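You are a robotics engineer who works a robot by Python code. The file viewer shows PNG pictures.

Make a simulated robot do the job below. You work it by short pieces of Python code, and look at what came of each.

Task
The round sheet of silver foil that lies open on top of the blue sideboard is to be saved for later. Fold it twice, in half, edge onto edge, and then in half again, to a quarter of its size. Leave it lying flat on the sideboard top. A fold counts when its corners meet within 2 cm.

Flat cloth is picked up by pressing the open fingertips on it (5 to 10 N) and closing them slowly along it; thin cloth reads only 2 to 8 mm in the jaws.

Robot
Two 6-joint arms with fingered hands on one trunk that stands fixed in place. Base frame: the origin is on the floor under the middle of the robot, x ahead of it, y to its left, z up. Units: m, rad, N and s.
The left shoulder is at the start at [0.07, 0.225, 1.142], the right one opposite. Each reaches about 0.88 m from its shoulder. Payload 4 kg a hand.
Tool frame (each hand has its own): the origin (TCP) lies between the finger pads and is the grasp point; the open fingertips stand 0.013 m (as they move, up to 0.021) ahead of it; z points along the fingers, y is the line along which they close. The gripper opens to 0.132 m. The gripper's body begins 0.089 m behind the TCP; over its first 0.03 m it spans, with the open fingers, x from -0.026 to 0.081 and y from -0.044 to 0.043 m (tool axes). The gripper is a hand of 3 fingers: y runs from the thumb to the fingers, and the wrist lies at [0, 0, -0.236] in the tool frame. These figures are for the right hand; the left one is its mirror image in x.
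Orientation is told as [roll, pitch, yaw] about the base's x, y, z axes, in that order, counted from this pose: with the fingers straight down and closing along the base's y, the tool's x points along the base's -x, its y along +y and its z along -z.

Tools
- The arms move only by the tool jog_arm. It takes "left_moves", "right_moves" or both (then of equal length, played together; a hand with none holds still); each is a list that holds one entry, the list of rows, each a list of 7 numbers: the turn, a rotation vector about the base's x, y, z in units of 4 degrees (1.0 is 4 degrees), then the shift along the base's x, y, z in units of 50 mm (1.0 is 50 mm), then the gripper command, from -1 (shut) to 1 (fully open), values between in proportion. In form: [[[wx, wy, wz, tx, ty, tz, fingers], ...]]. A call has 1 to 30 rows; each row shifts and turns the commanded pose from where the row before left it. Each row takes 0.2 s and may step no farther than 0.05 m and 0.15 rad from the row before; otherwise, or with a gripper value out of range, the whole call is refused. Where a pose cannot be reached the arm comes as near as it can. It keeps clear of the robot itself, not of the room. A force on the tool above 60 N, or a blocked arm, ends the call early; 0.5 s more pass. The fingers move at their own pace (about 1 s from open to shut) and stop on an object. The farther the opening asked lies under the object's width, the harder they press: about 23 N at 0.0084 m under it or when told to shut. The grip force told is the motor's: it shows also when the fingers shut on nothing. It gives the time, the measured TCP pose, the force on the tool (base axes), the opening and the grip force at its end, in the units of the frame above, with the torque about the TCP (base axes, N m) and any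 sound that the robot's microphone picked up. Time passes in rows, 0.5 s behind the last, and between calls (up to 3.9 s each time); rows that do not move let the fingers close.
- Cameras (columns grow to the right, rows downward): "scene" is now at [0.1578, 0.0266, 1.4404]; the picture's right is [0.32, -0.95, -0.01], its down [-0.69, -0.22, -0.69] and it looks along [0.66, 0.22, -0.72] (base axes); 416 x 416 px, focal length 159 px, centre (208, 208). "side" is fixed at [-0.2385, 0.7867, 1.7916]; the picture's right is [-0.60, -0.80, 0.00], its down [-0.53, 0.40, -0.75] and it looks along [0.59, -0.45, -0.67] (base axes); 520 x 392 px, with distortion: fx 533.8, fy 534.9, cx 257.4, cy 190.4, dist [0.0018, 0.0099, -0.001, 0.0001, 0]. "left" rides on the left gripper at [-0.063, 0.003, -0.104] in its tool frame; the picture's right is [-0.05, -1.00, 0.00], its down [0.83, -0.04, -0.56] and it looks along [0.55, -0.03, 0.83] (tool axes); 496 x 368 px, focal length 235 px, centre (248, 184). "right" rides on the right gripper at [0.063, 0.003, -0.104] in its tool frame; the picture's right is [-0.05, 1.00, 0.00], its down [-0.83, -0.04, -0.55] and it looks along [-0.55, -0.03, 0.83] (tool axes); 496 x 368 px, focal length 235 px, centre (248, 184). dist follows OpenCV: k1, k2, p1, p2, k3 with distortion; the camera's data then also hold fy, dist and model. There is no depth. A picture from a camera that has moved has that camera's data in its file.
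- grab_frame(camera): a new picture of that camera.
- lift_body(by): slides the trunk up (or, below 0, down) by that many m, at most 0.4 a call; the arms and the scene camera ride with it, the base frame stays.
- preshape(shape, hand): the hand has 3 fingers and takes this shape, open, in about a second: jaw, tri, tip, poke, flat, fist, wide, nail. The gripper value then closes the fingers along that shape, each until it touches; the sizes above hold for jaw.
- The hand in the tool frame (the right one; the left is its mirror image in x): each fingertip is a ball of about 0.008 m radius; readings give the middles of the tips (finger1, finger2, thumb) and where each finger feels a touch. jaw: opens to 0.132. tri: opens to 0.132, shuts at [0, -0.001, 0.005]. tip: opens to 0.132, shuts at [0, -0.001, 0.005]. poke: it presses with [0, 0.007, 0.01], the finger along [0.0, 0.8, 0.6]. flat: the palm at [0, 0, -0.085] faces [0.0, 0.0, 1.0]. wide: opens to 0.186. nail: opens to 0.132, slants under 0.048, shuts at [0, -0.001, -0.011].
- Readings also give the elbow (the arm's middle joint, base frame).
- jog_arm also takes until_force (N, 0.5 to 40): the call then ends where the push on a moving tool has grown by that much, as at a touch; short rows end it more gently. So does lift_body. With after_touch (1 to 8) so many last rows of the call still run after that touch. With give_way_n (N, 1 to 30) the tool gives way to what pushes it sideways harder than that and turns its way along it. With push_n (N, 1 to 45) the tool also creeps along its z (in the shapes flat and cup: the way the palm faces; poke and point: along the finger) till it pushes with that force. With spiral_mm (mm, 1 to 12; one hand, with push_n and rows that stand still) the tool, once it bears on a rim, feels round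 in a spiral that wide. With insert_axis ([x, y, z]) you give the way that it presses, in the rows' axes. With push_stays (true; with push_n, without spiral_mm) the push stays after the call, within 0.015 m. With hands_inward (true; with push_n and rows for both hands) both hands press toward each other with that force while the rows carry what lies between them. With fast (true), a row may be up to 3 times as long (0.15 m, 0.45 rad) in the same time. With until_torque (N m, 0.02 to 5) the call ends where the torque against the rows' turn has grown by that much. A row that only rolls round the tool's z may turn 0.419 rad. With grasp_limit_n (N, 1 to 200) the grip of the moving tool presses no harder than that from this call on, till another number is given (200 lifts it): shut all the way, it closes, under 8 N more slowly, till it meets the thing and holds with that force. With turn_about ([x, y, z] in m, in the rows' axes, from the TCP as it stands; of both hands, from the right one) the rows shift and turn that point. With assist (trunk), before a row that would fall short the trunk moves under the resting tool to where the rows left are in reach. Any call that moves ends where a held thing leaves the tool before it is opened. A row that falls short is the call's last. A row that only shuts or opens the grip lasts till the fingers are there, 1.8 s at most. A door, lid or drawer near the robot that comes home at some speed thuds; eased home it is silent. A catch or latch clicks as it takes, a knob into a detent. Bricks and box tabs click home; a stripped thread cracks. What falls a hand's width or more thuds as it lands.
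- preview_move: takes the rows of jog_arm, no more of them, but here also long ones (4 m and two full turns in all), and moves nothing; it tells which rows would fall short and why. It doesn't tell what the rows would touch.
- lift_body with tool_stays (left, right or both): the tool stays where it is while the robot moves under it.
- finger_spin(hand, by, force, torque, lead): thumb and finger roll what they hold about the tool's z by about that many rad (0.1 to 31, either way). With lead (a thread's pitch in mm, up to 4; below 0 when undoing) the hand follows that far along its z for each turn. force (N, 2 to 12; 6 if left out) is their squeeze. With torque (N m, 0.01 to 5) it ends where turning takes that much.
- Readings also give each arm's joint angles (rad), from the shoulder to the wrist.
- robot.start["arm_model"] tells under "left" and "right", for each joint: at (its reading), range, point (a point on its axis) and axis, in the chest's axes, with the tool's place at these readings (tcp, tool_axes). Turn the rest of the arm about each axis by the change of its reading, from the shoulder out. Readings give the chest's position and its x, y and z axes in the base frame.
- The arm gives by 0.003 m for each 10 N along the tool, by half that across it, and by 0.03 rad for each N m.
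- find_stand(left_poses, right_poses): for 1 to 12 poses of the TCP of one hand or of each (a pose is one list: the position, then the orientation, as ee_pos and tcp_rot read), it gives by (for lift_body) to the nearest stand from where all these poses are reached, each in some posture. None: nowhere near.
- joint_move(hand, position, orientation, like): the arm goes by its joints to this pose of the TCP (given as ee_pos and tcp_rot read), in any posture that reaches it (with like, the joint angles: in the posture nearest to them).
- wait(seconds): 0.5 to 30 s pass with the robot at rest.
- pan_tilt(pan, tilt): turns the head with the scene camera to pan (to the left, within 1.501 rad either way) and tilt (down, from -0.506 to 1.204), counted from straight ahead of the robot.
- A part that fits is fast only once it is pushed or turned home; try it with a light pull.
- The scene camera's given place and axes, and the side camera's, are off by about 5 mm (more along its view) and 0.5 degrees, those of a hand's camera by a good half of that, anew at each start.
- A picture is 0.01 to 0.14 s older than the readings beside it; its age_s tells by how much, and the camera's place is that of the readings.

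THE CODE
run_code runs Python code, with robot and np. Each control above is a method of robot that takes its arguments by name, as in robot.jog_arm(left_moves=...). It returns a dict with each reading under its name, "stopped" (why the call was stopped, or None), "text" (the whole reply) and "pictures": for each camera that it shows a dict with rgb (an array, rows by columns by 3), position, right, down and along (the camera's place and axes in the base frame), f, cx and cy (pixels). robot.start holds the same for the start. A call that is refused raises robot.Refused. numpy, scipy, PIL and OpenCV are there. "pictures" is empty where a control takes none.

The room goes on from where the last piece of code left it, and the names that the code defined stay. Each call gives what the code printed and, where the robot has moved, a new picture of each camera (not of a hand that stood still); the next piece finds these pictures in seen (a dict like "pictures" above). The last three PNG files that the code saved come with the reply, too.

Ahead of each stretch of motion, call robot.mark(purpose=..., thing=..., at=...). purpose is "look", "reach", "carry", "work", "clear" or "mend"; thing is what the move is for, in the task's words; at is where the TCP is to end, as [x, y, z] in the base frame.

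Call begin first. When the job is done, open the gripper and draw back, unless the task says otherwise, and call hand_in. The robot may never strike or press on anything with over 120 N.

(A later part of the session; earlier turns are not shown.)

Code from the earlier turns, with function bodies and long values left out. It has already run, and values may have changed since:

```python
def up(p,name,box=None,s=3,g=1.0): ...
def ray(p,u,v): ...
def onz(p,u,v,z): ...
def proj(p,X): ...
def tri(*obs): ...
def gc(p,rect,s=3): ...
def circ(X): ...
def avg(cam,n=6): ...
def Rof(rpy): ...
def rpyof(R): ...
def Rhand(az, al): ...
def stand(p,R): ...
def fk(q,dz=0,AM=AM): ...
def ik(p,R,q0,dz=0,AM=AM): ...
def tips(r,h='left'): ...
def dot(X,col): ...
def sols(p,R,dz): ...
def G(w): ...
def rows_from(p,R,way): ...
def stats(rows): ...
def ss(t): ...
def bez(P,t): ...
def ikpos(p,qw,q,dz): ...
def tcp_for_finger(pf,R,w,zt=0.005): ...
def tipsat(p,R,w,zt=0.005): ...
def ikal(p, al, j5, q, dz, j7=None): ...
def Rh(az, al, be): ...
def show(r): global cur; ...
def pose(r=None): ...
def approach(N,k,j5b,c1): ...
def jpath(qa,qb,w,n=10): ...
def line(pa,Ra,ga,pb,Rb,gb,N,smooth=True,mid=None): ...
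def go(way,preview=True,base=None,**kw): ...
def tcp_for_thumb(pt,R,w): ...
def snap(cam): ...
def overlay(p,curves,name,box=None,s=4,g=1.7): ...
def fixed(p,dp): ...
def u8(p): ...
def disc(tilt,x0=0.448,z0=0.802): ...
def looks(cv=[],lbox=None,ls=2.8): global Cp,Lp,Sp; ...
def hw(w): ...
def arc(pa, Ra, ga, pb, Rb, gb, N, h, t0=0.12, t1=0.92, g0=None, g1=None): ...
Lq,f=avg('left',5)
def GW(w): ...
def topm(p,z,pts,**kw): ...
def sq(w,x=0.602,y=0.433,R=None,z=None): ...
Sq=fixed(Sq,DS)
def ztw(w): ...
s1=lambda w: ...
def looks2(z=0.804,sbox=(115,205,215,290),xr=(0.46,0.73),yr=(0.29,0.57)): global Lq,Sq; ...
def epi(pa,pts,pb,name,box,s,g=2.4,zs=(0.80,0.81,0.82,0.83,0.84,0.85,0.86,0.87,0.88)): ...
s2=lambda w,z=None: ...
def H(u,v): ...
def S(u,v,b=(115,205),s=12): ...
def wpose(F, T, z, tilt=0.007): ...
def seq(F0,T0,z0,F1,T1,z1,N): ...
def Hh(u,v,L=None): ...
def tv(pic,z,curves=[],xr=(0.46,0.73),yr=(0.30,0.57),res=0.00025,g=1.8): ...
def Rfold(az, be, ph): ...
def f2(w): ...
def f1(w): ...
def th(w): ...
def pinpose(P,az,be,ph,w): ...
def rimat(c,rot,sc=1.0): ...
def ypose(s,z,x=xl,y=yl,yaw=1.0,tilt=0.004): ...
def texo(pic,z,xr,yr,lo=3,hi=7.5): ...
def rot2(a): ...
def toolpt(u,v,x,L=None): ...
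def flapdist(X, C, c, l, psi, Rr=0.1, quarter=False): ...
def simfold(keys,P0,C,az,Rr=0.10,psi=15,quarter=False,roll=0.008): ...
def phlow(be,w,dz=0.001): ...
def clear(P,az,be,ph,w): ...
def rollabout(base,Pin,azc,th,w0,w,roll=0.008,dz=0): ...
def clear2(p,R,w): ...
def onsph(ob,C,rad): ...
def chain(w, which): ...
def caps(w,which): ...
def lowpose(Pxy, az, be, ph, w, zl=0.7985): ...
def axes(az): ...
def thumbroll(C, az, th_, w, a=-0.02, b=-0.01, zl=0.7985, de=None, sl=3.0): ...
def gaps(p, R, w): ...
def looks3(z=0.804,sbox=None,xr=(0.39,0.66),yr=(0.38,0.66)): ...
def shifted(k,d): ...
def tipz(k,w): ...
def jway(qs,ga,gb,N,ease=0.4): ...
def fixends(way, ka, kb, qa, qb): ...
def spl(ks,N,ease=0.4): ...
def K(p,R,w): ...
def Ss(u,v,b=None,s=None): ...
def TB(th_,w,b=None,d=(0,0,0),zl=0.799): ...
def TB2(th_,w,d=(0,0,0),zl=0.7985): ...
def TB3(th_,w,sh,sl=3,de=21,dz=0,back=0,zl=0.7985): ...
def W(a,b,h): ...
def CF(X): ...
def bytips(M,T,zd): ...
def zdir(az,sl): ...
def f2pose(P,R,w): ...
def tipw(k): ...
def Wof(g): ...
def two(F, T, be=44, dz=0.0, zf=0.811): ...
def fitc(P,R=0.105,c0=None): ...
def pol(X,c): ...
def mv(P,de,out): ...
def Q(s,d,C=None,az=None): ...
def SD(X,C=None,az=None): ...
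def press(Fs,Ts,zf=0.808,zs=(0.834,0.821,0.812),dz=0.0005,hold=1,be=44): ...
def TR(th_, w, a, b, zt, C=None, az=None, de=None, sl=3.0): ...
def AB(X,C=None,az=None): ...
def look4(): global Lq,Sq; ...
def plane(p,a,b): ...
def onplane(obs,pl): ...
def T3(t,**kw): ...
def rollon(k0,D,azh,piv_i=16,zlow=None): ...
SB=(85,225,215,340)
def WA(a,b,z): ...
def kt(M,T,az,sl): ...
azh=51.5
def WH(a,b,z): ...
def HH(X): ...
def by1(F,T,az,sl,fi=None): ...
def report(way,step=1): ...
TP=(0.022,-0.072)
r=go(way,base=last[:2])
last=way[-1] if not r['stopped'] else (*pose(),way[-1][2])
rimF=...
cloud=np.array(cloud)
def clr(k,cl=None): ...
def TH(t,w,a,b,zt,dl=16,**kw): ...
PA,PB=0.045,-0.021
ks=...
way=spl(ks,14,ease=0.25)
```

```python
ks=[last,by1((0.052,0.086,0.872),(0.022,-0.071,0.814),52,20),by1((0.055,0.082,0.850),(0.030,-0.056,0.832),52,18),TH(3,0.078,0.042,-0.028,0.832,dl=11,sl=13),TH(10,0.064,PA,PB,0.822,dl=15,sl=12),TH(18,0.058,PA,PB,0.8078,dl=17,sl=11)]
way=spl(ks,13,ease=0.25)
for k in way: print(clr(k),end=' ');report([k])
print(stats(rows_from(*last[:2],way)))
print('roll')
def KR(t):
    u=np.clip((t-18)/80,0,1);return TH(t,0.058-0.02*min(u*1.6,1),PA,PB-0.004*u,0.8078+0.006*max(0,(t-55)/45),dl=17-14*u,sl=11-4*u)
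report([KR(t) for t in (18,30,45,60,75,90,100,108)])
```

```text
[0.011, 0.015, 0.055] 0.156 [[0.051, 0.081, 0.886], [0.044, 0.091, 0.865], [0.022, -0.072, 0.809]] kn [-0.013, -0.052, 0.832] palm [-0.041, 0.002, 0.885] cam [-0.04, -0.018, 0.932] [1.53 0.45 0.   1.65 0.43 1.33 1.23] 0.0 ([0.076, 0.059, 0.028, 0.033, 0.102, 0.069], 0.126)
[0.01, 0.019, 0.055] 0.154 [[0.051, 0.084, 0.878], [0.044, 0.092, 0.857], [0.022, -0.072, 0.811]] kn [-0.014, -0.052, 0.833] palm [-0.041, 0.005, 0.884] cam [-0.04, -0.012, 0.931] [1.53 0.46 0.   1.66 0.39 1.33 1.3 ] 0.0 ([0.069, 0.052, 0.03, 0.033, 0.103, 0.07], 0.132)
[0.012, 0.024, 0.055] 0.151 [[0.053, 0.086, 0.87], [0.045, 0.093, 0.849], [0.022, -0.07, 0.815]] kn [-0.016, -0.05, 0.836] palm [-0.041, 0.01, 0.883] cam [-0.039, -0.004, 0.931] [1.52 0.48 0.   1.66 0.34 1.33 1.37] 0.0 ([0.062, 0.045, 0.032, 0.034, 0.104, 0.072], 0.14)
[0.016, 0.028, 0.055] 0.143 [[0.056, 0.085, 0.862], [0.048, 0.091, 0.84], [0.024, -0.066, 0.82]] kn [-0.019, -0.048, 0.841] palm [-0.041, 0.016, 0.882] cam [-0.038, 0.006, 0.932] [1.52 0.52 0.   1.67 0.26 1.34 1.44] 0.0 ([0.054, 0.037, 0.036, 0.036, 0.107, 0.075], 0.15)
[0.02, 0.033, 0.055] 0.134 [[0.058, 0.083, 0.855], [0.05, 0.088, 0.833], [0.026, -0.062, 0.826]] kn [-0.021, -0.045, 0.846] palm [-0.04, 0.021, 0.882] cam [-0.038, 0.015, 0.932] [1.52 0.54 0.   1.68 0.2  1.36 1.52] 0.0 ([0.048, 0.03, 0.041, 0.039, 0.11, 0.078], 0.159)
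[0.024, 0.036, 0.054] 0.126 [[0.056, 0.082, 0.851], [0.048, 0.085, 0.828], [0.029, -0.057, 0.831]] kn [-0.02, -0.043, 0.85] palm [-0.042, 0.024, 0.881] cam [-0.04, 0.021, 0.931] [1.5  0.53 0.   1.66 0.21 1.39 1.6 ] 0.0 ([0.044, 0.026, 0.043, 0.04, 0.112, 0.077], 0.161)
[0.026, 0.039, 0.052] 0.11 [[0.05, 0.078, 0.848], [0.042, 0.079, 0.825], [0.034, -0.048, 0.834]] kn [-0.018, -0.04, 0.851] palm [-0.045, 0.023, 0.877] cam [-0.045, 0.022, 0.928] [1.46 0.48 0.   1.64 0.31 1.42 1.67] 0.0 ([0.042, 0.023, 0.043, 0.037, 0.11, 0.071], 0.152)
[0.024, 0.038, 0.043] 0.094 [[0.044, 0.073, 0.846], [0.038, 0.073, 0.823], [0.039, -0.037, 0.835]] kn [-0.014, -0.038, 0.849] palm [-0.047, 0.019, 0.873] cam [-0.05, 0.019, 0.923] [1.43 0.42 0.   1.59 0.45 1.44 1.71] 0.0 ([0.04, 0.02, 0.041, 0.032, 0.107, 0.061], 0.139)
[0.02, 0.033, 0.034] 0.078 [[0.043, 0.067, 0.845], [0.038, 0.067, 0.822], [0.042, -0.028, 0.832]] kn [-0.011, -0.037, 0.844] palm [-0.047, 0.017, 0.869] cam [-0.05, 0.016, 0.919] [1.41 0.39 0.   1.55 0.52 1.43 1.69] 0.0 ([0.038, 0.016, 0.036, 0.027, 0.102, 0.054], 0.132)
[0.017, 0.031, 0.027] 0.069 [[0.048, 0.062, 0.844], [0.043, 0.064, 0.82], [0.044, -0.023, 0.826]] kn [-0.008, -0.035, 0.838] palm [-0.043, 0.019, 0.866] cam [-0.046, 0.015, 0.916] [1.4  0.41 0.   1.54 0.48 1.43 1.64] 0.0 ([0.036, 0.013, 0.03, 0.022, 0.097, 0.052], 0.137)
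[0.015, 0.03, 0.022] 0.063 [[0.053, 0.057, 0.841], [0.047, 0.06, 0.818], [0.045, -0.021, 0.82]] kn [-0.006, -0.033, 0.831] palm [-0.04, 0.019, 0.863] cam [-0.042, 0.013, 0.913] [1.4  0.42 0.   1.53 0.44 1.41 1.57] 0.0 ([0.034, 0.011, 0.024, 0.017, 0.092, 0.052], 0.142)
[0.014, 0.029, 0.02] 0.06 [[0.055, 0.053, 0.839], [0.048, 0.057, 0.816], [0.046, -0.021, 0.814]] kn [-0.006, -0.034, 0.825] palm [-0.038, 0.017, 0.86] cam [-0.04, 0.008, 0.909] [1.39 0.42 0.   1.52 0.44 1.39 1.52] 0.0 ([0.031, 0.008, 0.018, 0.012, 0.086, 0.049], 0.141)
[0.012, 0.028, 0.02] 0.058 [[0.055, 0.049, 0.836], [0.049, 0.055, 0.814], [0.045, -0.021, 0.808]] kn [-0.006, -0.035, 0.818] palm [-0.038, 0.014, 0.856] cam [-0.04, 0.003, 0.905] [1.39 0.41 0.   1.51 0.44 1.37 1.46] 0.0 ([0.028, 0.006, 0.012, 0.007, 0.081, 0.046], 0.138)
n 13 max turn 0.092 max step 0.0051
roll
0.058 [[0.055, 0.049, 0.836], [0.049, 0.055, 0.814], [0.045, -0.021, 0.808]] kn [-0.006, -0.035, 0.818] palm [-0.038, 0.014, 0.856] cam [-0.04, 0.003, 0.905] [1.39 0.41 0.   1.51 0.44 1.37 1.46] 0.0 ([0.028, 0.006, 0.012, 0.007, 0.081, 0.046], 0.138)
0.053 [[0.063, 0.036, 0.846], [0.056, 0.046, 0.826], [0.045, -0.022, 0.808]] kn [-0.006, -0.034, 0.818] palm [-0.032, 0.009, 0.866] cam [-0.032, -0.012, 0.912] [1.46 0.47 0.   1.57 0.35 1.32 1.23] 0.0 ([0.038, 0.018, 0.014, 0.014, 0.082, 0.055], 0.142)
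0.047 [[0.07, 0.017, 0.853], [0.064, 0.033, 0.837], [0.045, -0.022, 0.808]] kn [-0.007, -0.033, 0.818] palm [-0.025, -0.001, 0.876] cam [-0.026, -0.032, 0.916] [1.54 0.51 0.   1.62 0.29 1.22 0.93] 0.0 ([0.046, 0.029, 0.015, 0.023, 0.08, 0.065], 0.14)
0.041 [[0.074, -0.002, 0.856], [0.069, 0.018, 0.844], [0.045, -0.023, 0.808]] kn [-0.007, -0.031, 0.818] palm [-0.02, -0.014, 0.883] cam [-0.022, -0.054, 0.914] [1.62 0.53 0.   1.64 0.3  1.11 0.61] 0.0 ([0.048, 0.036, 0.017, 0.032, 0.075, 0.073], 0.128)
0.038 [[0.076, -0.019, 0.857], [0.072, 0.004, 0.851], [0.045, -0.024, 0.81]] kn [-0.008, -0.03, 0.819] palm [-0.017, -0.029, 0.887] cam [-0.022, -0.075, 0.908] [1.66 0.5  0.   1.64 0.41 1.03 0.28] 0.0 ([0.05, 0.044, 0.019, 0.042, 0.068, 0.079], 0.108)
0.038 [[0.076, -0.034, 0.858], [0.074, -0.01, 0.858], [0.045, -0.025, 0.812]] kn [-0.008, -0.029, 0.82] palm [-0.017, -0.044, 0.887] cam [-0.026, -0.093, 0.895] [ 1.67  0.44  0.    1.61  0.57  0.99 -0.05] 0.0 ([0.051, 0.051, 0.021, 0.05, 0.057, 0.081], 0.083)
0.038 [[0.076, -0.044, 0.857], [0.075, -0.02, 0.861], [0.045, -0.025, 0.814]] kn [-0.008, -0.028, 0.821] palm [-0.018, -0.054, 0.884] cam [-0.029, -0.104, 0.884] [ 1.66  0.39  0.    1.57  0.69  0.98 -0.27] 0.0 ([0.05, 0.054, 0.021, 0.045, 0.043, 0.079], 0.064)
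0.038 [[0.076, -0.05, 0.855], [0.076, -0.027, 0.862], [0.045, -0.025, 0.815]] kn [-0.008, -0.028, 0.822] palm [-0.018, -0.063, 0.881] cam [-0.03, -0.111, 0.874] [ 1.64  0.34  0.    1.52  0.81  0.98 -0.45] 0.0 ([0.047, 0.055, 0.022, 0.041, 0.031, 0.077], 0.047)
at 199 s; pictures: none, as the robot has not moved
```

```python
ks=[last,by1((0.052,0.086,0.872),(0.022,-0.071,0.814),52,20),by1((0.055,0.082,0.850),(0.030,-0.056,0.832),52,18),TH(4,0.078,0.042,-0.028,0.833,dl=11,sl=14),TH(11,0.065,PA,PB,0.823,dl=15,sl=13),TH(19,0.059,PA,PB,0.8078,dl=17,sl=13)]
way=spl(ks,13,ease=0.25);way+=[way[-1]]*2
report(way[-4:-1]);print([clr(k) for k in way[-4:-1]])
robot.mark(purpose='mend',thing='middle line of the silver foil (second fold)',at=[round(float(x),3) for x in way[-1][0]])
r=go(way,base=last[:2]);last=way[-1] if not r['stopped'] else (*pose(),way[-1][2])
print(HH(tips(cur)));look4()
```

```text
0.061 [[0.055, 0.054, 0.84], [0.048, 0.058, 0.817], [0.045, -0.021, 0.814]] kn [-0.006, -0.034, 0.826] palm [-0.037, 0.016, 0.863] cam [-0.038, 0.007, 0.912] [1.42 0.43 0.   1.54 0.43 1.36 1.49] 0.0 ([0.032, 0.01, 0.02, 0.015, 0.089, 0.052], 0.139)
0.059 [[0.056, 0.05, 0.836], [0.049, 0.056, 0.814], [0.045, -0.021, 0.808]] kn [-0.006, -0.035, 0.82] palm [-0.036, 0.014, 0.86] cam [-0.036, 0.002, 0.909] [1.42 0.43 0.   1.54 0.43 1.34 1.45] 0.0 ([0.029, 0.007, 0.015, 0.011, 0.084, 0.049], 0.137)
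0.059 [[0.056, 0.05, 0.836], [0.049, 0.056, 0.814], [0.045, -0.021, 0.808]] kn [-0.006, -0.035, 0.82] palm [-0.036, 0.014, 0.86] cam [-0.036, 0.002, 0.909] [1.42 0.43 0.   1.54 0.43 1.34 1.45] 0.0 ([0.029, 0.007, 0.015, 0.011, 0.084, 0.049], 0.137)
[[0.013, 0.029, 0.02], [0.012, 0.029, 0.02], [0.012, 0.029, 0.02]]
stopped: None
time 202.9; ee_pos [0.5034, 0.5514, 0.8191]; tcp_rot [0.639, -1.177, 0.212]; wrist_force [-0.4, -0.4, 0.5]; torque [0.01, -0.03, 0.01]; width 0.0583; grasp_force 0.0; fingertips [[-0.0118, 0.0375, 0.0048], [0.011, 0.0368, 0.005], [0.0002, -0.0381, 0.0042]]; joint angles [1.419, 0.429, 0.0, 1.536, 0.426, 1.335, 1.449]; chest position [0.0257, -0.0001, 1.2899]
tips [[0.4842, 0.581, 0.8371], [0.4762, 0.5788, 0.8158], [0.5328, 0.529, 0.8089]]
  > left_mean force: [0.31, 0.45, -0.13]
  > left joints allow a turn about the tool's z of: [4.363, -1.571]
[[ 0.0563  0.0499  0.8371]
 [ 0.0497  0.0548  0.8158]
 [ 0.0459 -0.0205  0.8089]]
at 203 s; pictures: scene, left, side, b.png, c.png
```

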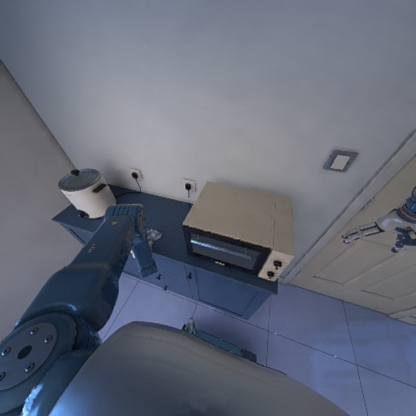

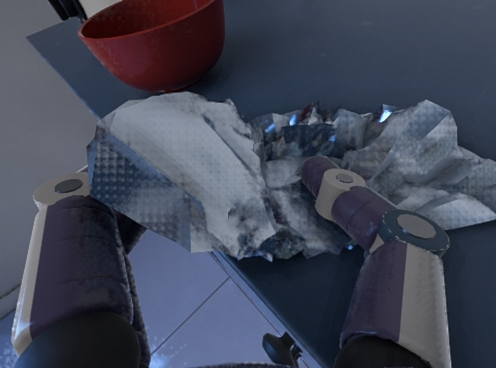

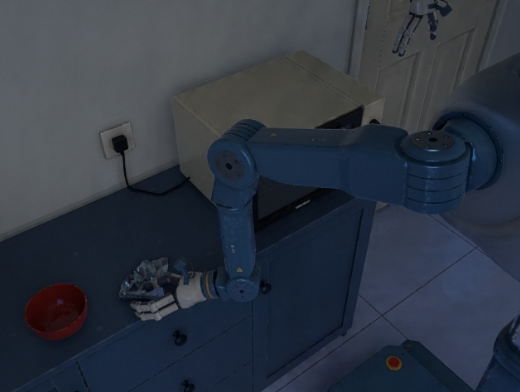

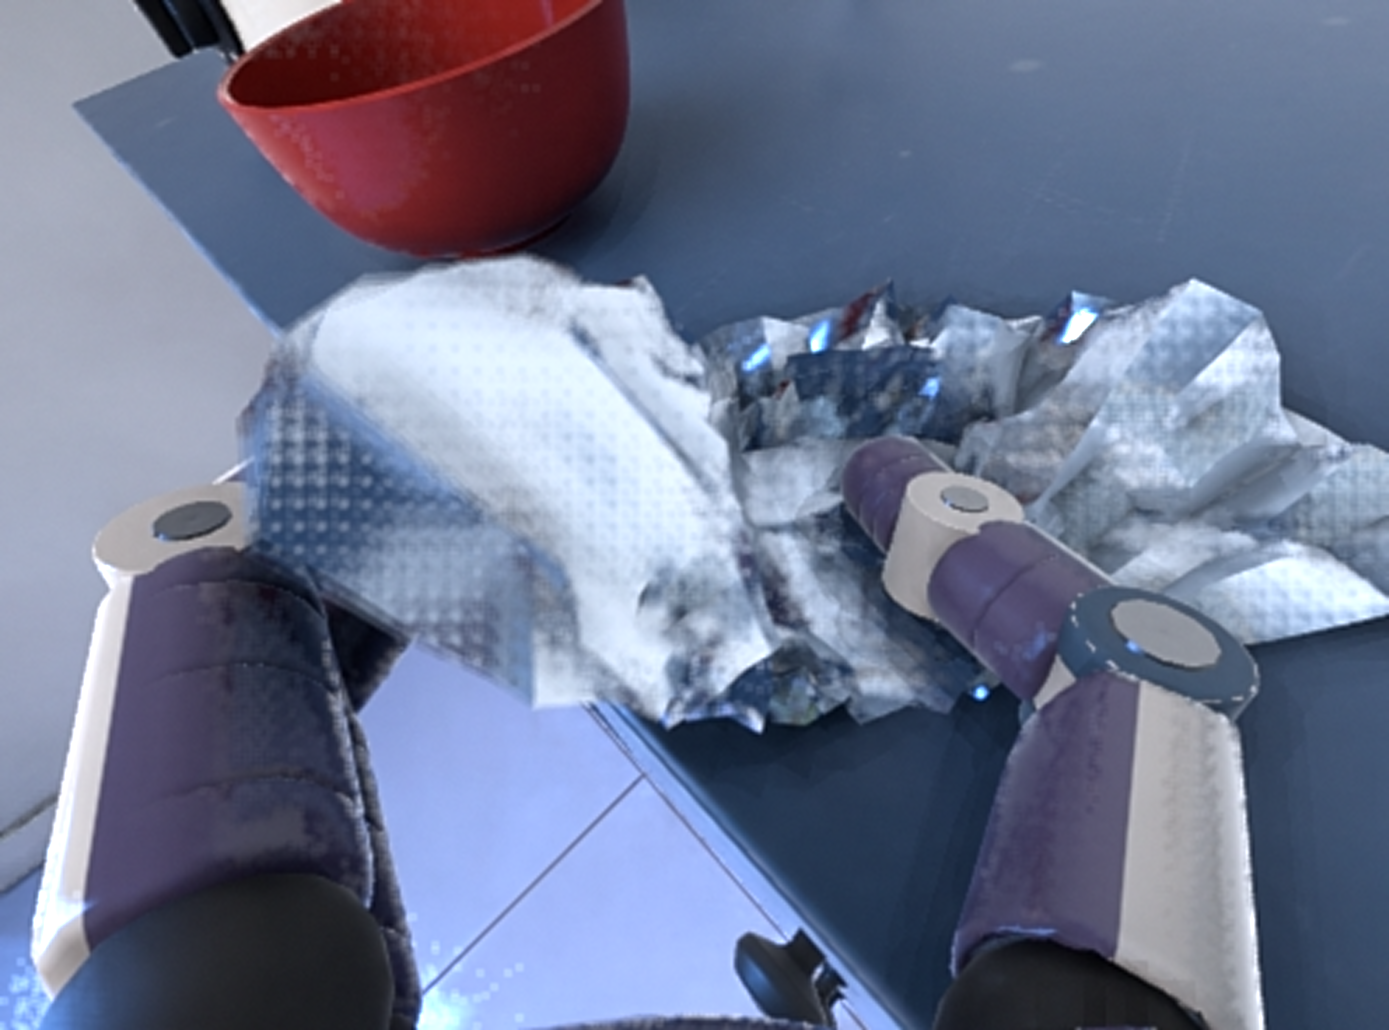

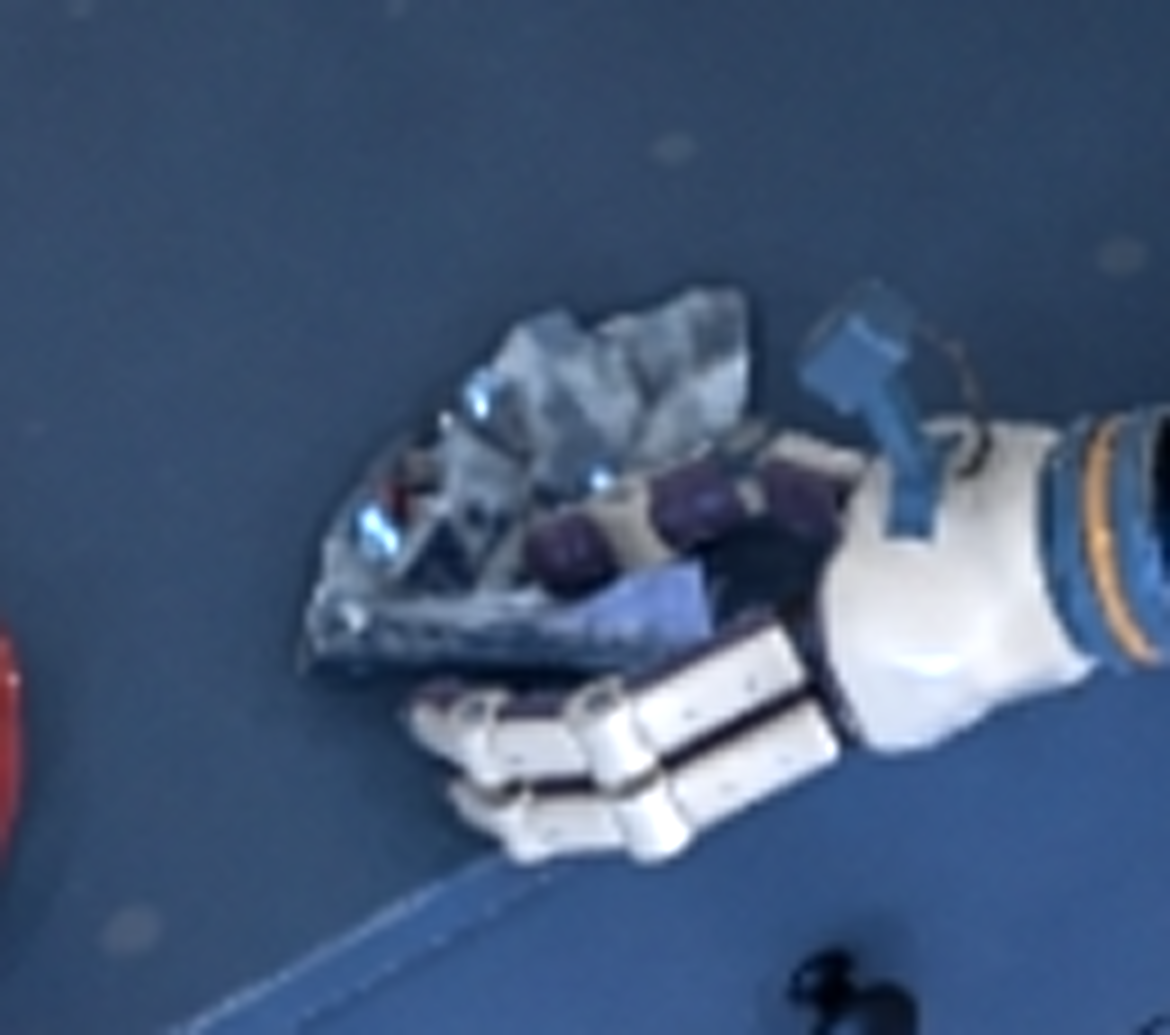

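```python
look4()
for nm,a,b in [('far',(245,545),(700,562)),('228',(1192,280),(558,310)),('hl',(1078,325),(480,395)),('163',(640,278),(350,620)),('kink',(535,706),(712,635))]:
    X,e=tri(Hh(*a),Ss(*b));print(nm,np.round(e,4),HH(X))
for p in [(1388,613),(1260,645),(980,695),(948,712),(860,722),(800,725)]: print(p,[HH(onz(*Hh(*p),z))[0,:2].tolist() for z in (0.805,0.812,0.82)])
print('near',[HH(onz(*Ss(742,290),z))[0].tolist() for z in (0.815,0.822,0.83)])
for nm,p,zs in [('k3',(760,733),(0.808,0.815,0.822)),('k2',(665,727),(0.825,0.832,0.84)),('kink',(535,706),(0.84,0.85,0.86))]:
    print(nm,[(HH(onz(*Hh(*p),z))[0].tolist()) for z in zs])
print([HH(onz(*Ss(303,665),z))[0].tolist() for z in (0.805,0.81,0.82)])
```

```text
far [0.0013 0.0013] [[-0.009   0.0361  0.8824]]
228 [0.0045 0.0045] [[ 0.0515 -0.0717  0.8404]]
hl [0.0018 0.0018] [[ 0.0739 -0.0675  0.8151]]
163 [0.0003 0.0003] [[0.0858 0.0205 0.8375]]
kink [0.0009 0.0009] [[-0.0068  0.0309  0.848 ]]
(1388, 613) [[0.0071, -0.0856], [0.0042, -0.0796], [0.0009, -0.0726]]
(1260, 645) [[0.0049, -0.0663], [0.0022, -0.0615], [-0.001, -0.056]]
(980, 695) [[0.0032, -0.0242], [0.0005, -0.0222], [-0.0025, -0.02]]
(948, 712) [[0.0012, -0.0187], [-0.0013, -0.0171], [-0.0042, -0.0153]]
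(860, 722) [[0.0015, -0.0052], [-0.001, -0.0045], [-0.0039, -0.0037]]
(800, 725) [[0.0023, 0.0042], [-0.0003, 0.0042], [-0.0032, 0.0043]]
near [[0.0112, -0.1075, 0.815], [0.0095, -0.1015, 0.822], [0.0075, -0.0945, 0.83]]
k3 [[0.0008, 0.0105, 0.808], [-0.0017, 0.0101, 0.815], [-0.0043, 0.0097, 0.822]]
k2 [[-0.0028, 0.022, 0.825], [-0.0056, 0.0206, 0.832], [-0.0087, 0.019, 0.84]]
kink [[-0.0041, 0.0343, 0.84], [-0.0087, 0.0301, 0.85], [-0.0133, 0.0259, 0.86]]
[[0.1055, 0.0098, 0.805], [0.1038, 0.0135, 0.81], [0.1004, 0.0209, 0.82]]
at 203 s; pictures: b.png, c.png
```

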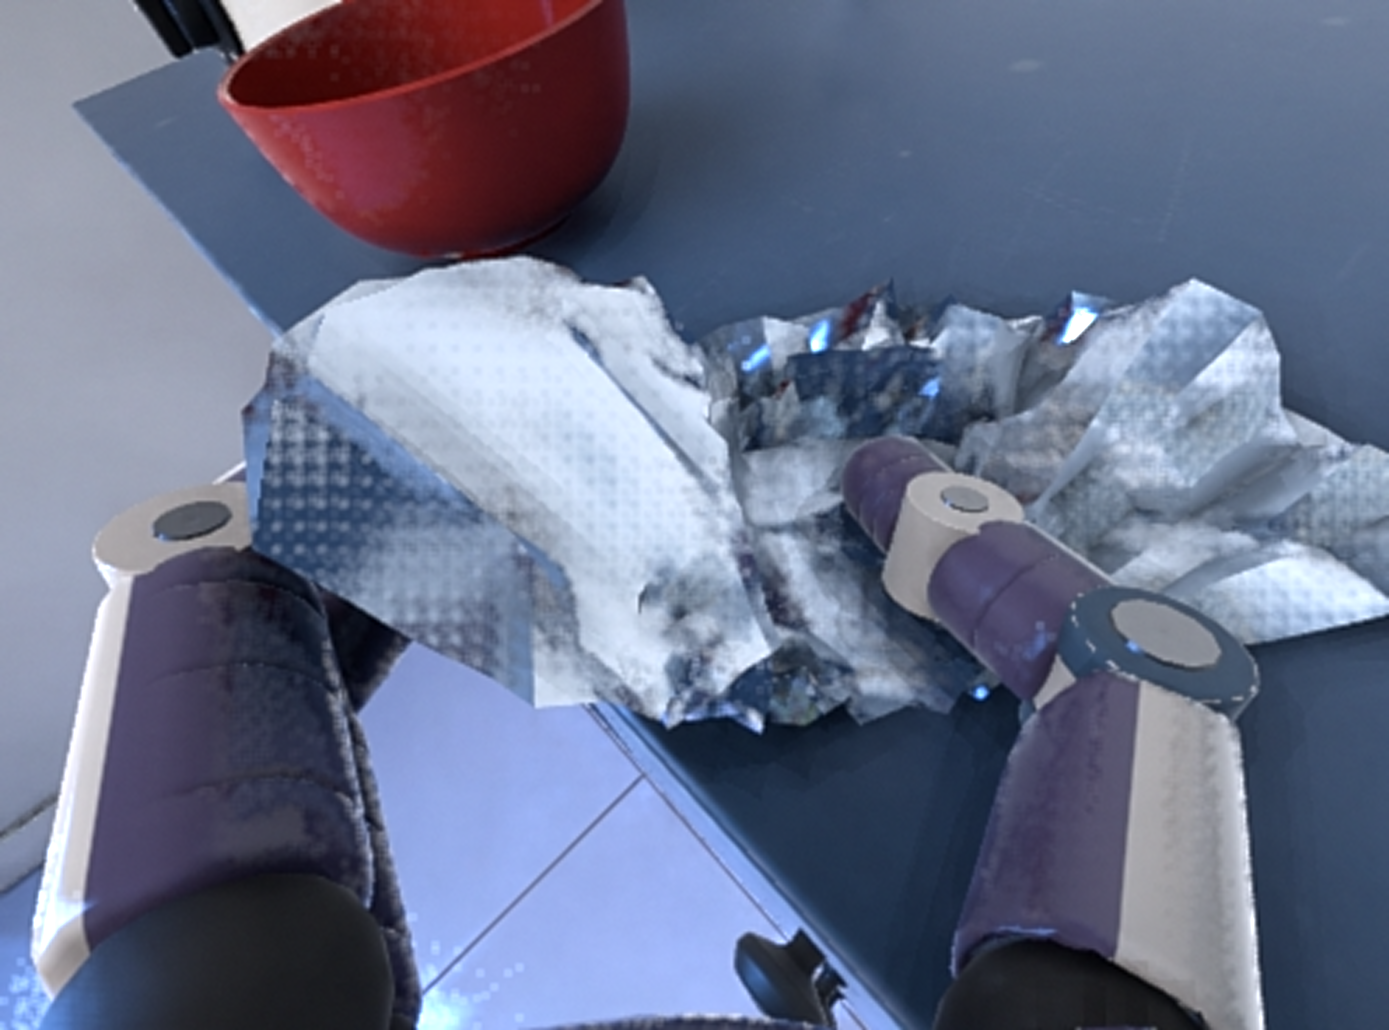

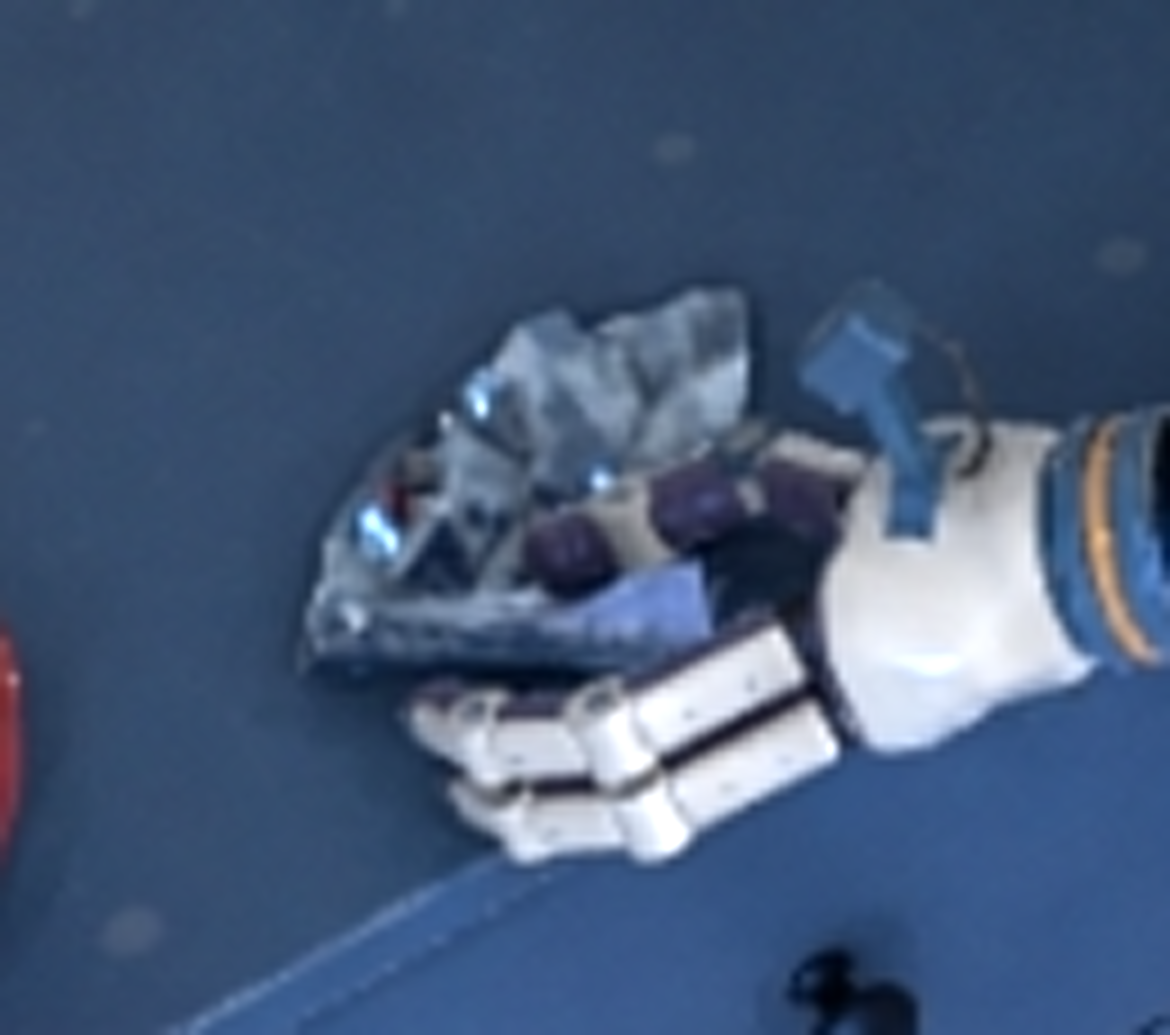

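```python
Oh=WH(0,-0.0065,0)[:2];azh=56.5
report([last])
T_=HH(tipw(last))[2];PA,PB=T_[:2]
def KR(t):
    u=np.clip((t-19)/84,0,1)
    return TH(t,0.059-0.022*min(u*1.7,1),PA-0.003*u,PB-0.008*u,0.8062+0.0125*max(0,(t-50)/53)**1.3,dl=12-3*u+4*np.sin(np.pi*u),sl=13-13*u)
report([KR(t) for t in (19,30,45,60,75,90,97,103)])
```

```text
0.059 [[0.061, 0.051, 0.836], [0.054, 0.058, 0.814], [0.044, -0.018, 0.808]] kn [-0.008, -0.028, 0.82] palm [-0.034, 0.023, 0.86] cam [-0.035, 0.012, 0.909] [1.42 0.43 0.   1.54 0.43 1.34 1.45] 0.0 ([0.029, 0.007, 0.015, 0.011, 0.084, 0.049], 0.137)
0.059 [[0.061, 0.051, 0.835], [0.054, 0.058, 0.813], [0.044, -0.018, 0.806]] kn [-0.008, -0.028, 0.819] palm [-0.034, 0.023, 0.858] cam [-0.035, 0.011, 0.907] [1.41 0.43 0.   1.53 0.43 1.34 1.45] 0.0 ([0.027, 0.005, 0.013, 0.009, 0.082, 0.048], 0.137)
0.054 [[0.063, 0.038, 0.844], [0.056, 0.049, 0.824], [0.043, -0.019, 0.806]] kn [-0.008, -0.03, 0.817] palm [-0.032, 0.014, 0.866] cam [-0.032, -0.007, 0.912] [1.46 0.43 0.   1.56 0.44 1.29 1.23] 0.0 ([0.037, 0.016, 0.013, 0.013, 0.082, 0.051], 0.128)
0.047 [[0.066, 0.02, 0.852], [0.059, 0.036, 0.836], [0.043, -0.021, 0.806]] kn [-0.009, -0.033, 0.815] palm [-0.029, -0.002, 0.874] cam [-0.029, -0.033, 0.914] [1.53 0.43 0.   1.59 0.5  1.21 0.93] 0.0 ([0.045, 0.028, 0.013, 0.019, 0.078, 0.056], 0.11)
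0.041 [[0.068, 0.0, 0.856], [0.061, 0.02, 0.844], [0.042, -0.022, 0.808]] kn [-0.01, -0.035, 0.815] palm [-0.026, -0.02, 0.88] cam [-0.026, -0.059, 0.911] [1.59 0.4  0.   1.59 0.59 1.11 0.61] 0.0 ([0.048, 0.036, 0.014, 0.027, 0.071, 0.063], 0.088)
0.037 [[0.068, -0.016, 0.859], [0.063, 0.006, 0.852], [0.042, -0.024, 0.811]] kn [-0.011, -0.036, 0.816] palm [-0.024, -0.037, 0.883] cam [-0.025, -0.083, 0.903] [1.62 0.36 0.   1.56 0.75 1.05 0.27] 0.0 ([0.051, 0.045, 0.016, 0.036, 0.063, 0.069], 0.062)
0.037 [[0.069, -0.032, 0.862], [0.064, -0.008, 0.862], [0.041, -0.025, 0.815]] kn [-0.012, -0.036, 0.818] palm [-0.024, -0.054, 0.883] cam [-0.028, -0.103, 0.89] [ 1.61  0.3   0.    1.49  0.93  1.04 -0.09] 0.0 ([0.055, 0.055, 0.017, 0.044, 0.052, 0.07], 0.034)
0.037 [[0.068, -0.039, 0.863], [0.064, -0.016, 0.866], [0.041, -0.026, 0.817]] kn [-0.012, -0.035, 0.819] palm [-0.025, -0.061, 0.881] cam [-0.03, -0.111, 0.882] [ 1.59  0.27  0.    1.45  1.    1.05 -0.25] 0.0 ([0.056, 0.059, 0.018, 0.04, 0.042, 0.069], 0.022)
0.037 [[0.068, -0.045, 0.863], [0.064, -0.022, 0.868], [0.041, -0.026, 0.819]] kn [-0.013, -0.035, 0.82] palm [-0.026, -0.067, 0.879] cam [-0.032, -0.116, 0.875] [ 1.58  0.24  0.    1.42  1.07  1.06 -0.38] 0.0 ([0.056, 0.061, 0.019, 0.037, 0.033, 0.067], 0.012)
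at 203 s; pictures: none, as the robot has not moved
```

```python
def KS(t):
    u=np.clip((t-22)/70,0,1);return shifted(KR(t),0.022*ss(u)*np.array([0.35,0.94,0]))
report([KS(t) for t in (60,75,90,97,103)])
way=[KS(t) for t in (19,22,27,33,40,47,54,60,64,64)]
robot.mark(purpose='work',thing='second fold of the silver foil',at=[round(float(x),3) for x in KS(98)[0]])
r=go(way,base=last[:2]);last=way[-1] if not r['stopped'] else (*pose(),way[-1][2])
print(HH(tips(cur)));look4()
```

```text
0.041 [[0.08, 0.003, 0.856], [0.073, 0.023, 0.844], [0.054, -0.02, 0.808]] kn [0.002, -0.032, 0.815] palm [-0.014, -0.017, 0.88] cam [-0.014, -0.056, 0.911] [1.58 0.43 0.   1.56 0.58 1.09 0.59] 0.0 ([0.048, 0.036, 0.014, 0.027, 0.071, 0.062], 0.093)
0.037 [[0.087, -0.012, 0.859], [0.081, 0.01, 0.852], [0.06, -0.02, 0.811]] kn [0.008, -0.032, 0.816] palm [-0.006, -0.033, 0.883] cam [-0.007, -0.079, 0.903] [1.61 0.4  0.   1.51 0.73 1.01 0.24] 0.0 ([0.051, 0.045, 0.016, 0.036, 0.063, 0.069], 0.072)
0.037 [[0.09, -0.027, 0.862], [0.086, -0.003, 0.862], [0.062, -0.02, 0.815]] kn [0.01, -0.031, 0.818] palm [-0.003, -0.049, 0.883] cam [-0.007, -0.098, 0.89] [ 1.6   0.34  0.    1.44  0.9   1.   -0.12] 0.0 ([0.055, 0.055, 0.017, 0.044, 0.052, 0.07], 0.049)
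0.037 [[0.09, -0.034, 0.863], [0.086, -0.01, 0.866], [0.062, -0.021, 0.817]] kn [0.009, -0.03, 0.819] palm [-0.004, -0.056, 0.881] cam [-0.008, -0.106, 0.882] [ 1.58  0.31  0.    1.4   0.98  1.02 -0.28] 0.0 ([0.056, 0.059, 0.018, 0.04, 0.042, 0.069], 0.038)
0.037 [[0.09, -0.04, 0.863], [0.086, -0.017, 0.868], [0.062, -0.021, 0.819]] kn [0.009, -0.03, 0.82] palm [-0.005, -0.062, 0.879] cam [-0.01, -0.111, 0.875] [ 1.56  0.29  0.    1.36  1.04  1.03 -0.42] 0.0 ([0.056, 0.061, 0.019, 0.037, 0.033, 0.067], 0.029)
stopped: stopped in row 10 (left hand): the held thing left the tool; the commanded pose is now the measured one
time 205.8; ee_pos [0.5327, 0.5482, 0.8341]; tcp_rot [1.022, -0.458, -0.283]; wrist_force [-0.4, 0.1, 1.4]; torque [-0.03, -0.01, -0.02]; width 0.0375; grasp_force 0.0; fingertips [[-0.0124, 0.0267, 0.0056], [0.0118, 0.0275, 0.005], [-0.0002, -0.0279, 0.0032]]; joint angles [1.593, 0.421, 0.0, 1.55, 0.613, 1.063, 0.504]; chest position [0.0259, -0.0, 1.2899]
tips [[0.5402, 0.5655, 0.8574], [0.5189, 0.5716, 0.8476], [0.5404, 0.5337, 0.8113]]
  > left joints allow a turn about the tool's z of: [3.491, -2.443]
  > stopped in row 10 (left hand): the held thing left the tool; the commanded pose is now the measured one
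[[ 0.079  -0.0039  0.8574]
 [ 0.0723  0.0172  0.8476]
 [ 0.0525 -0.0217  0.8113]]
at 206 s; pictures: scene, left, side, b.png, c.png
```

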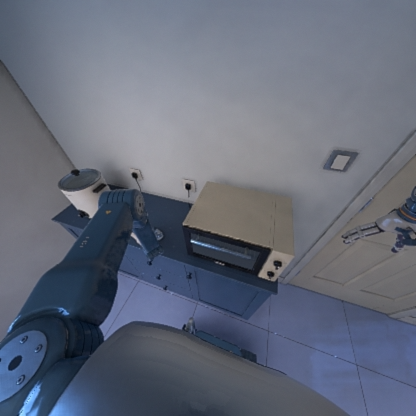

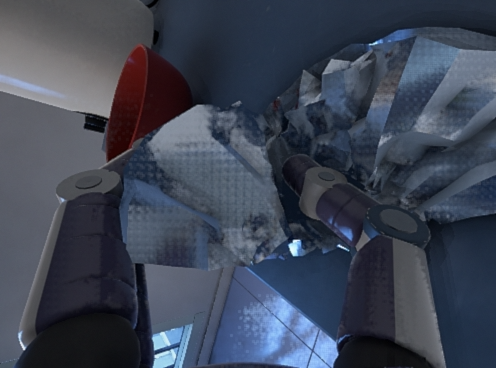

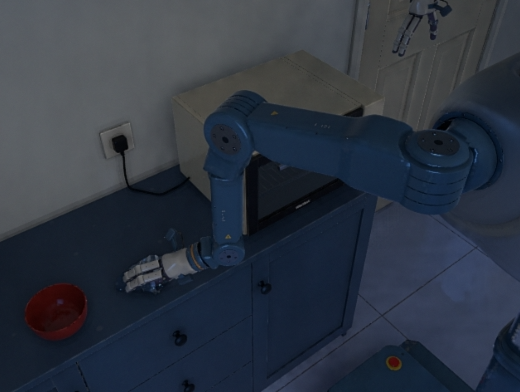

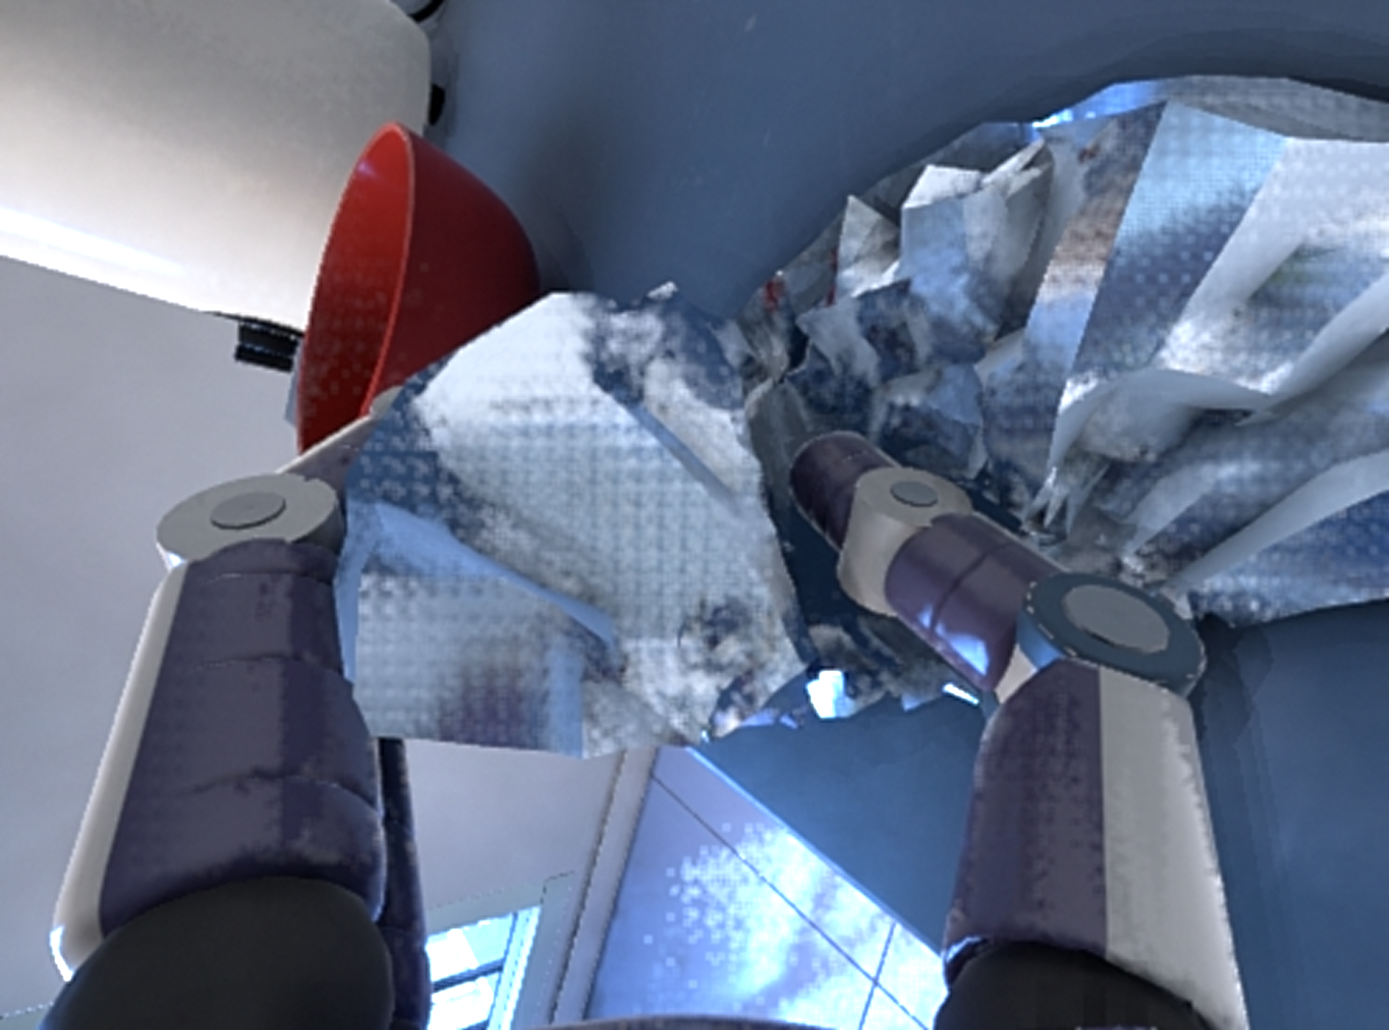

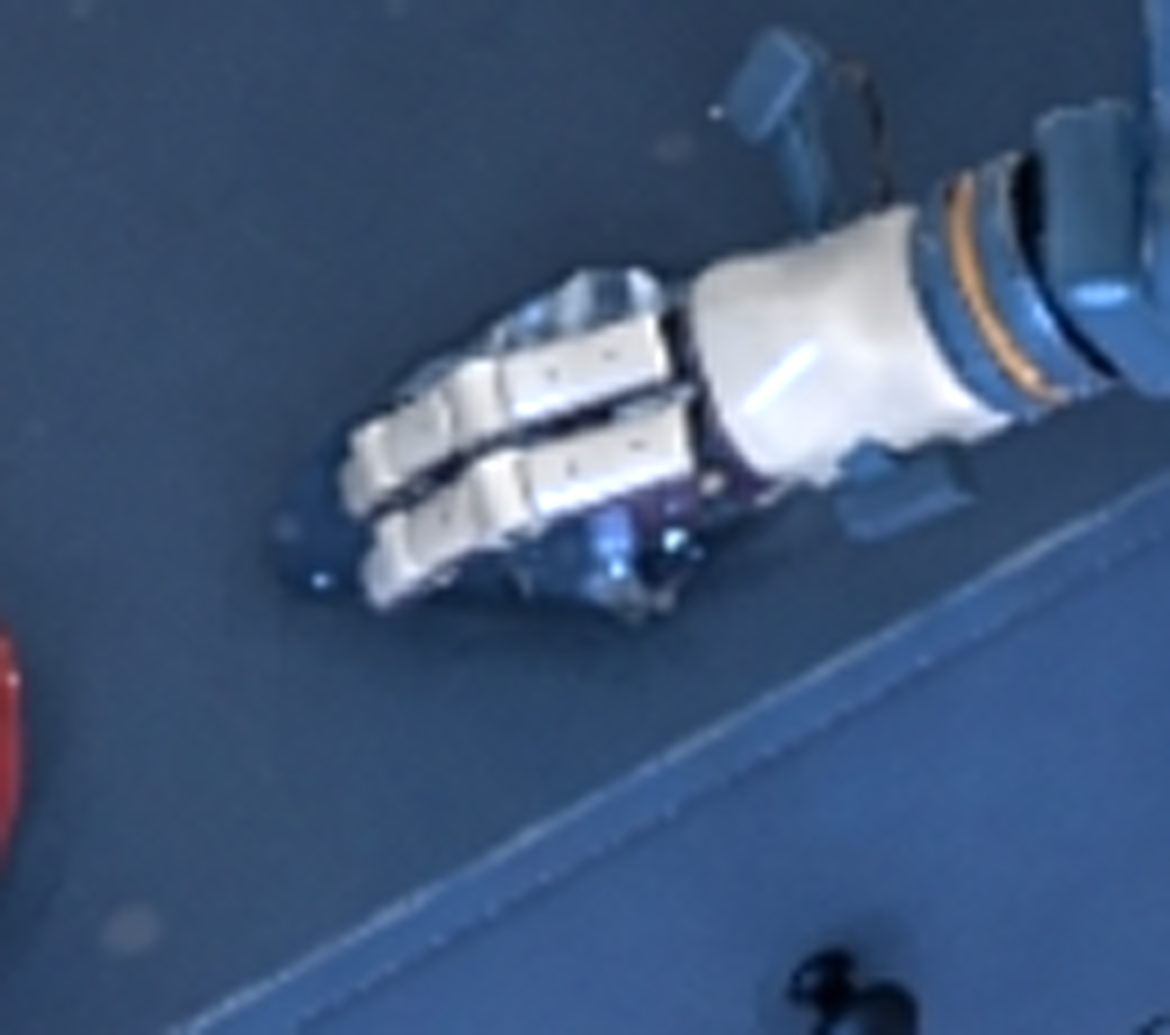

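```python
print('cam',HH(Lq['position']))
for p in [(1388,600),(1230,628),(1190,595),(975,705),(905,712),(850,718),(820,718)]: print(p,[HH(onz(*Hh(*p),z))[0].tolist() for z in (0.805,0.812,0.82)])
for nm,p,zs in [('k3',(795,728),(0.815,0.822,0.83)),('k2',(700,742),(0.835,0.843,0.85)),('kink',(583,757),(0.855,0.862,0.87)),('far',(355,735),(0.885,0.892,0.90)),('rimC',(550,293),(0.85,0.86,0.87))]:
    print(nm,[(HH(onz(*Hh(*p),z))[0].tolist(),((proj(Sq,onz(*Hh(*p),z))[0]-SB[:2]+.5)*9).round().tolist()) for z in zs])
low=[onz(*Hh(*a),0.805) for a in [(860,195),(985,122),(1120,84),(1200,76),(1290,80),(1385,98)]];print(HH(low));c,e=fitc(low,c0=Oh);print(HH(np.r_[c,0]),e)
for p in [(275,530),(290,580),(325,595),(530,600),(640,622),(672,603),(700,555),(645,268),(585,270)]: print(p,[HH(onz(*Ss(*p),z))[0,:2].tolist() for z in (0.81,0.82,0.83)])
up(Sq,'a.png',box=(105,245,185,305),s=15,g=4.5)
```

```text
cam [[-0.0132 -0.0633  0.9134]]
(1388, 600) [[-0.0064, -0.0643, 0.805], [-0.0068, -0.0642, 0.812], [-0.0073, -0.0641, 0.82]]
(1230, 628) [[-0.0005, -0.0507, 0.805], [-0.0014, -0.0515, 0.812], [-0.0023, -0.0524, 0.82]]
(1190, 595) [[0.0052, -0.0501, 0.805], [0.004, -0.051, 0.812], [0.0027, -0.052, 0.82]]
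(975, 705) [[0.0092, -0.0157, 0.805], [0.0077, -0.0188, 0.812], [0.0061, -0.0223, 0.82]]
(905, 712) [[0.0147, -0.0041, 0.805], [0.0129, -0.0079, 0.812], [0.0109, -0.0123, 0.82]]
(850, 718) [[0.0197, 0.0066, 0.805], [0.0176, 0.0021, 0.812], [0.0152, -0.0031, 0.82]]
(820, 718) [[0.0232, 0.0127, 0.805], [0.0209, 0.0078, 0.812], [0.0182, 0.0022, 0.82]]
k3 [([0.0213, 0.0117, 0.815], [639.0, 638.0]), ([0.0189, 0.0064, 0.822], [647.0, 603.0]), ([0.0161, 0.0003, 0.83], [656.0, 563.0])]
k2 [([0.0226, 0.0157, 0.835], [622.0, 602.0]), ([0.0189, 0.0077, 0.843], [635.0, 554.0]), ([0.0157, 0.0006, 0.85], [647.0, 513.0])]
kink [([0.0244, 0.0201, 0.855], [602.0, 566.0]), ([0.0199, 0.0101, 0.862], [620.0, 514.0]), ([0.0147, -0.0013, 0.87], [641.0, 455.0])]
far [([0.0337, 0.0258, 0.885], [544.0, 508.0]), ([0.0222, 0.0038, 0.892], [597.0, 415.0]), ([0.009, -0.0213, 0.9], [656.0, 311.0])]
rimC [([0.1157, -0.0086, 0.85], [242.0, 504.0]), ([0.0954, -0.0173, 0.86], [323.0, 447.0]), ([0.0751, -0.0259, 0.87], [403.0, 390.0])]
[[ 0.1042 -0.0604  0.805 ]
 [ 0.089  -0.0825  0.805 ]
 [ 0.0713 -0.0958  0.805 ]
 [ 0.0612 -0.1005  0.805 ]
 [ 0.0502 -0.1038  0.805 ]
 [ 0.039  -0.1054  0.805 ]]
[[ 0.0173 -0.0043  0.    ]] [-0.0016  0.0011  0.0012  0.0008 -0.0002 -0.0016]
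(275, 530) [[0.1178, -0.0323], [0.1149, -0.0242], [0.1121, -0.0161]]
(290, 580) [[0.1118, -0.016], [0.1091, -0.0081], [0.1063, -0.0001]]
(325, 595) [[0.1024, -0.0107], [0.0997, -0.0028], [0.097, 0.0051]]
(530, 600) [[0.0504, -0.0057], [0.0483, 0.0021], [0.0461, 0.0099]]
(640, 622) [[0.0221, 0.003], [0.0203, 0.0107], [0.0184, 0.0185]]
(672, 603) [[0.0145, -0.0025], [0.0127, 0.0053], [0.0109, 0.0131]]
(700, 555) [[0.0084, -0.0172], [0.0067, -0.0093], [0.005, -0.0014]]
(645, 268) [[0.0298, -0.1156], [0.0279, -0.1067], [0.0259, -0.0977]]
(585, 270) [[0.0459, -0.1159], [0.0438, -0.107], [0.0417, -0.098]]
at 206 s; pictures: a.png
```

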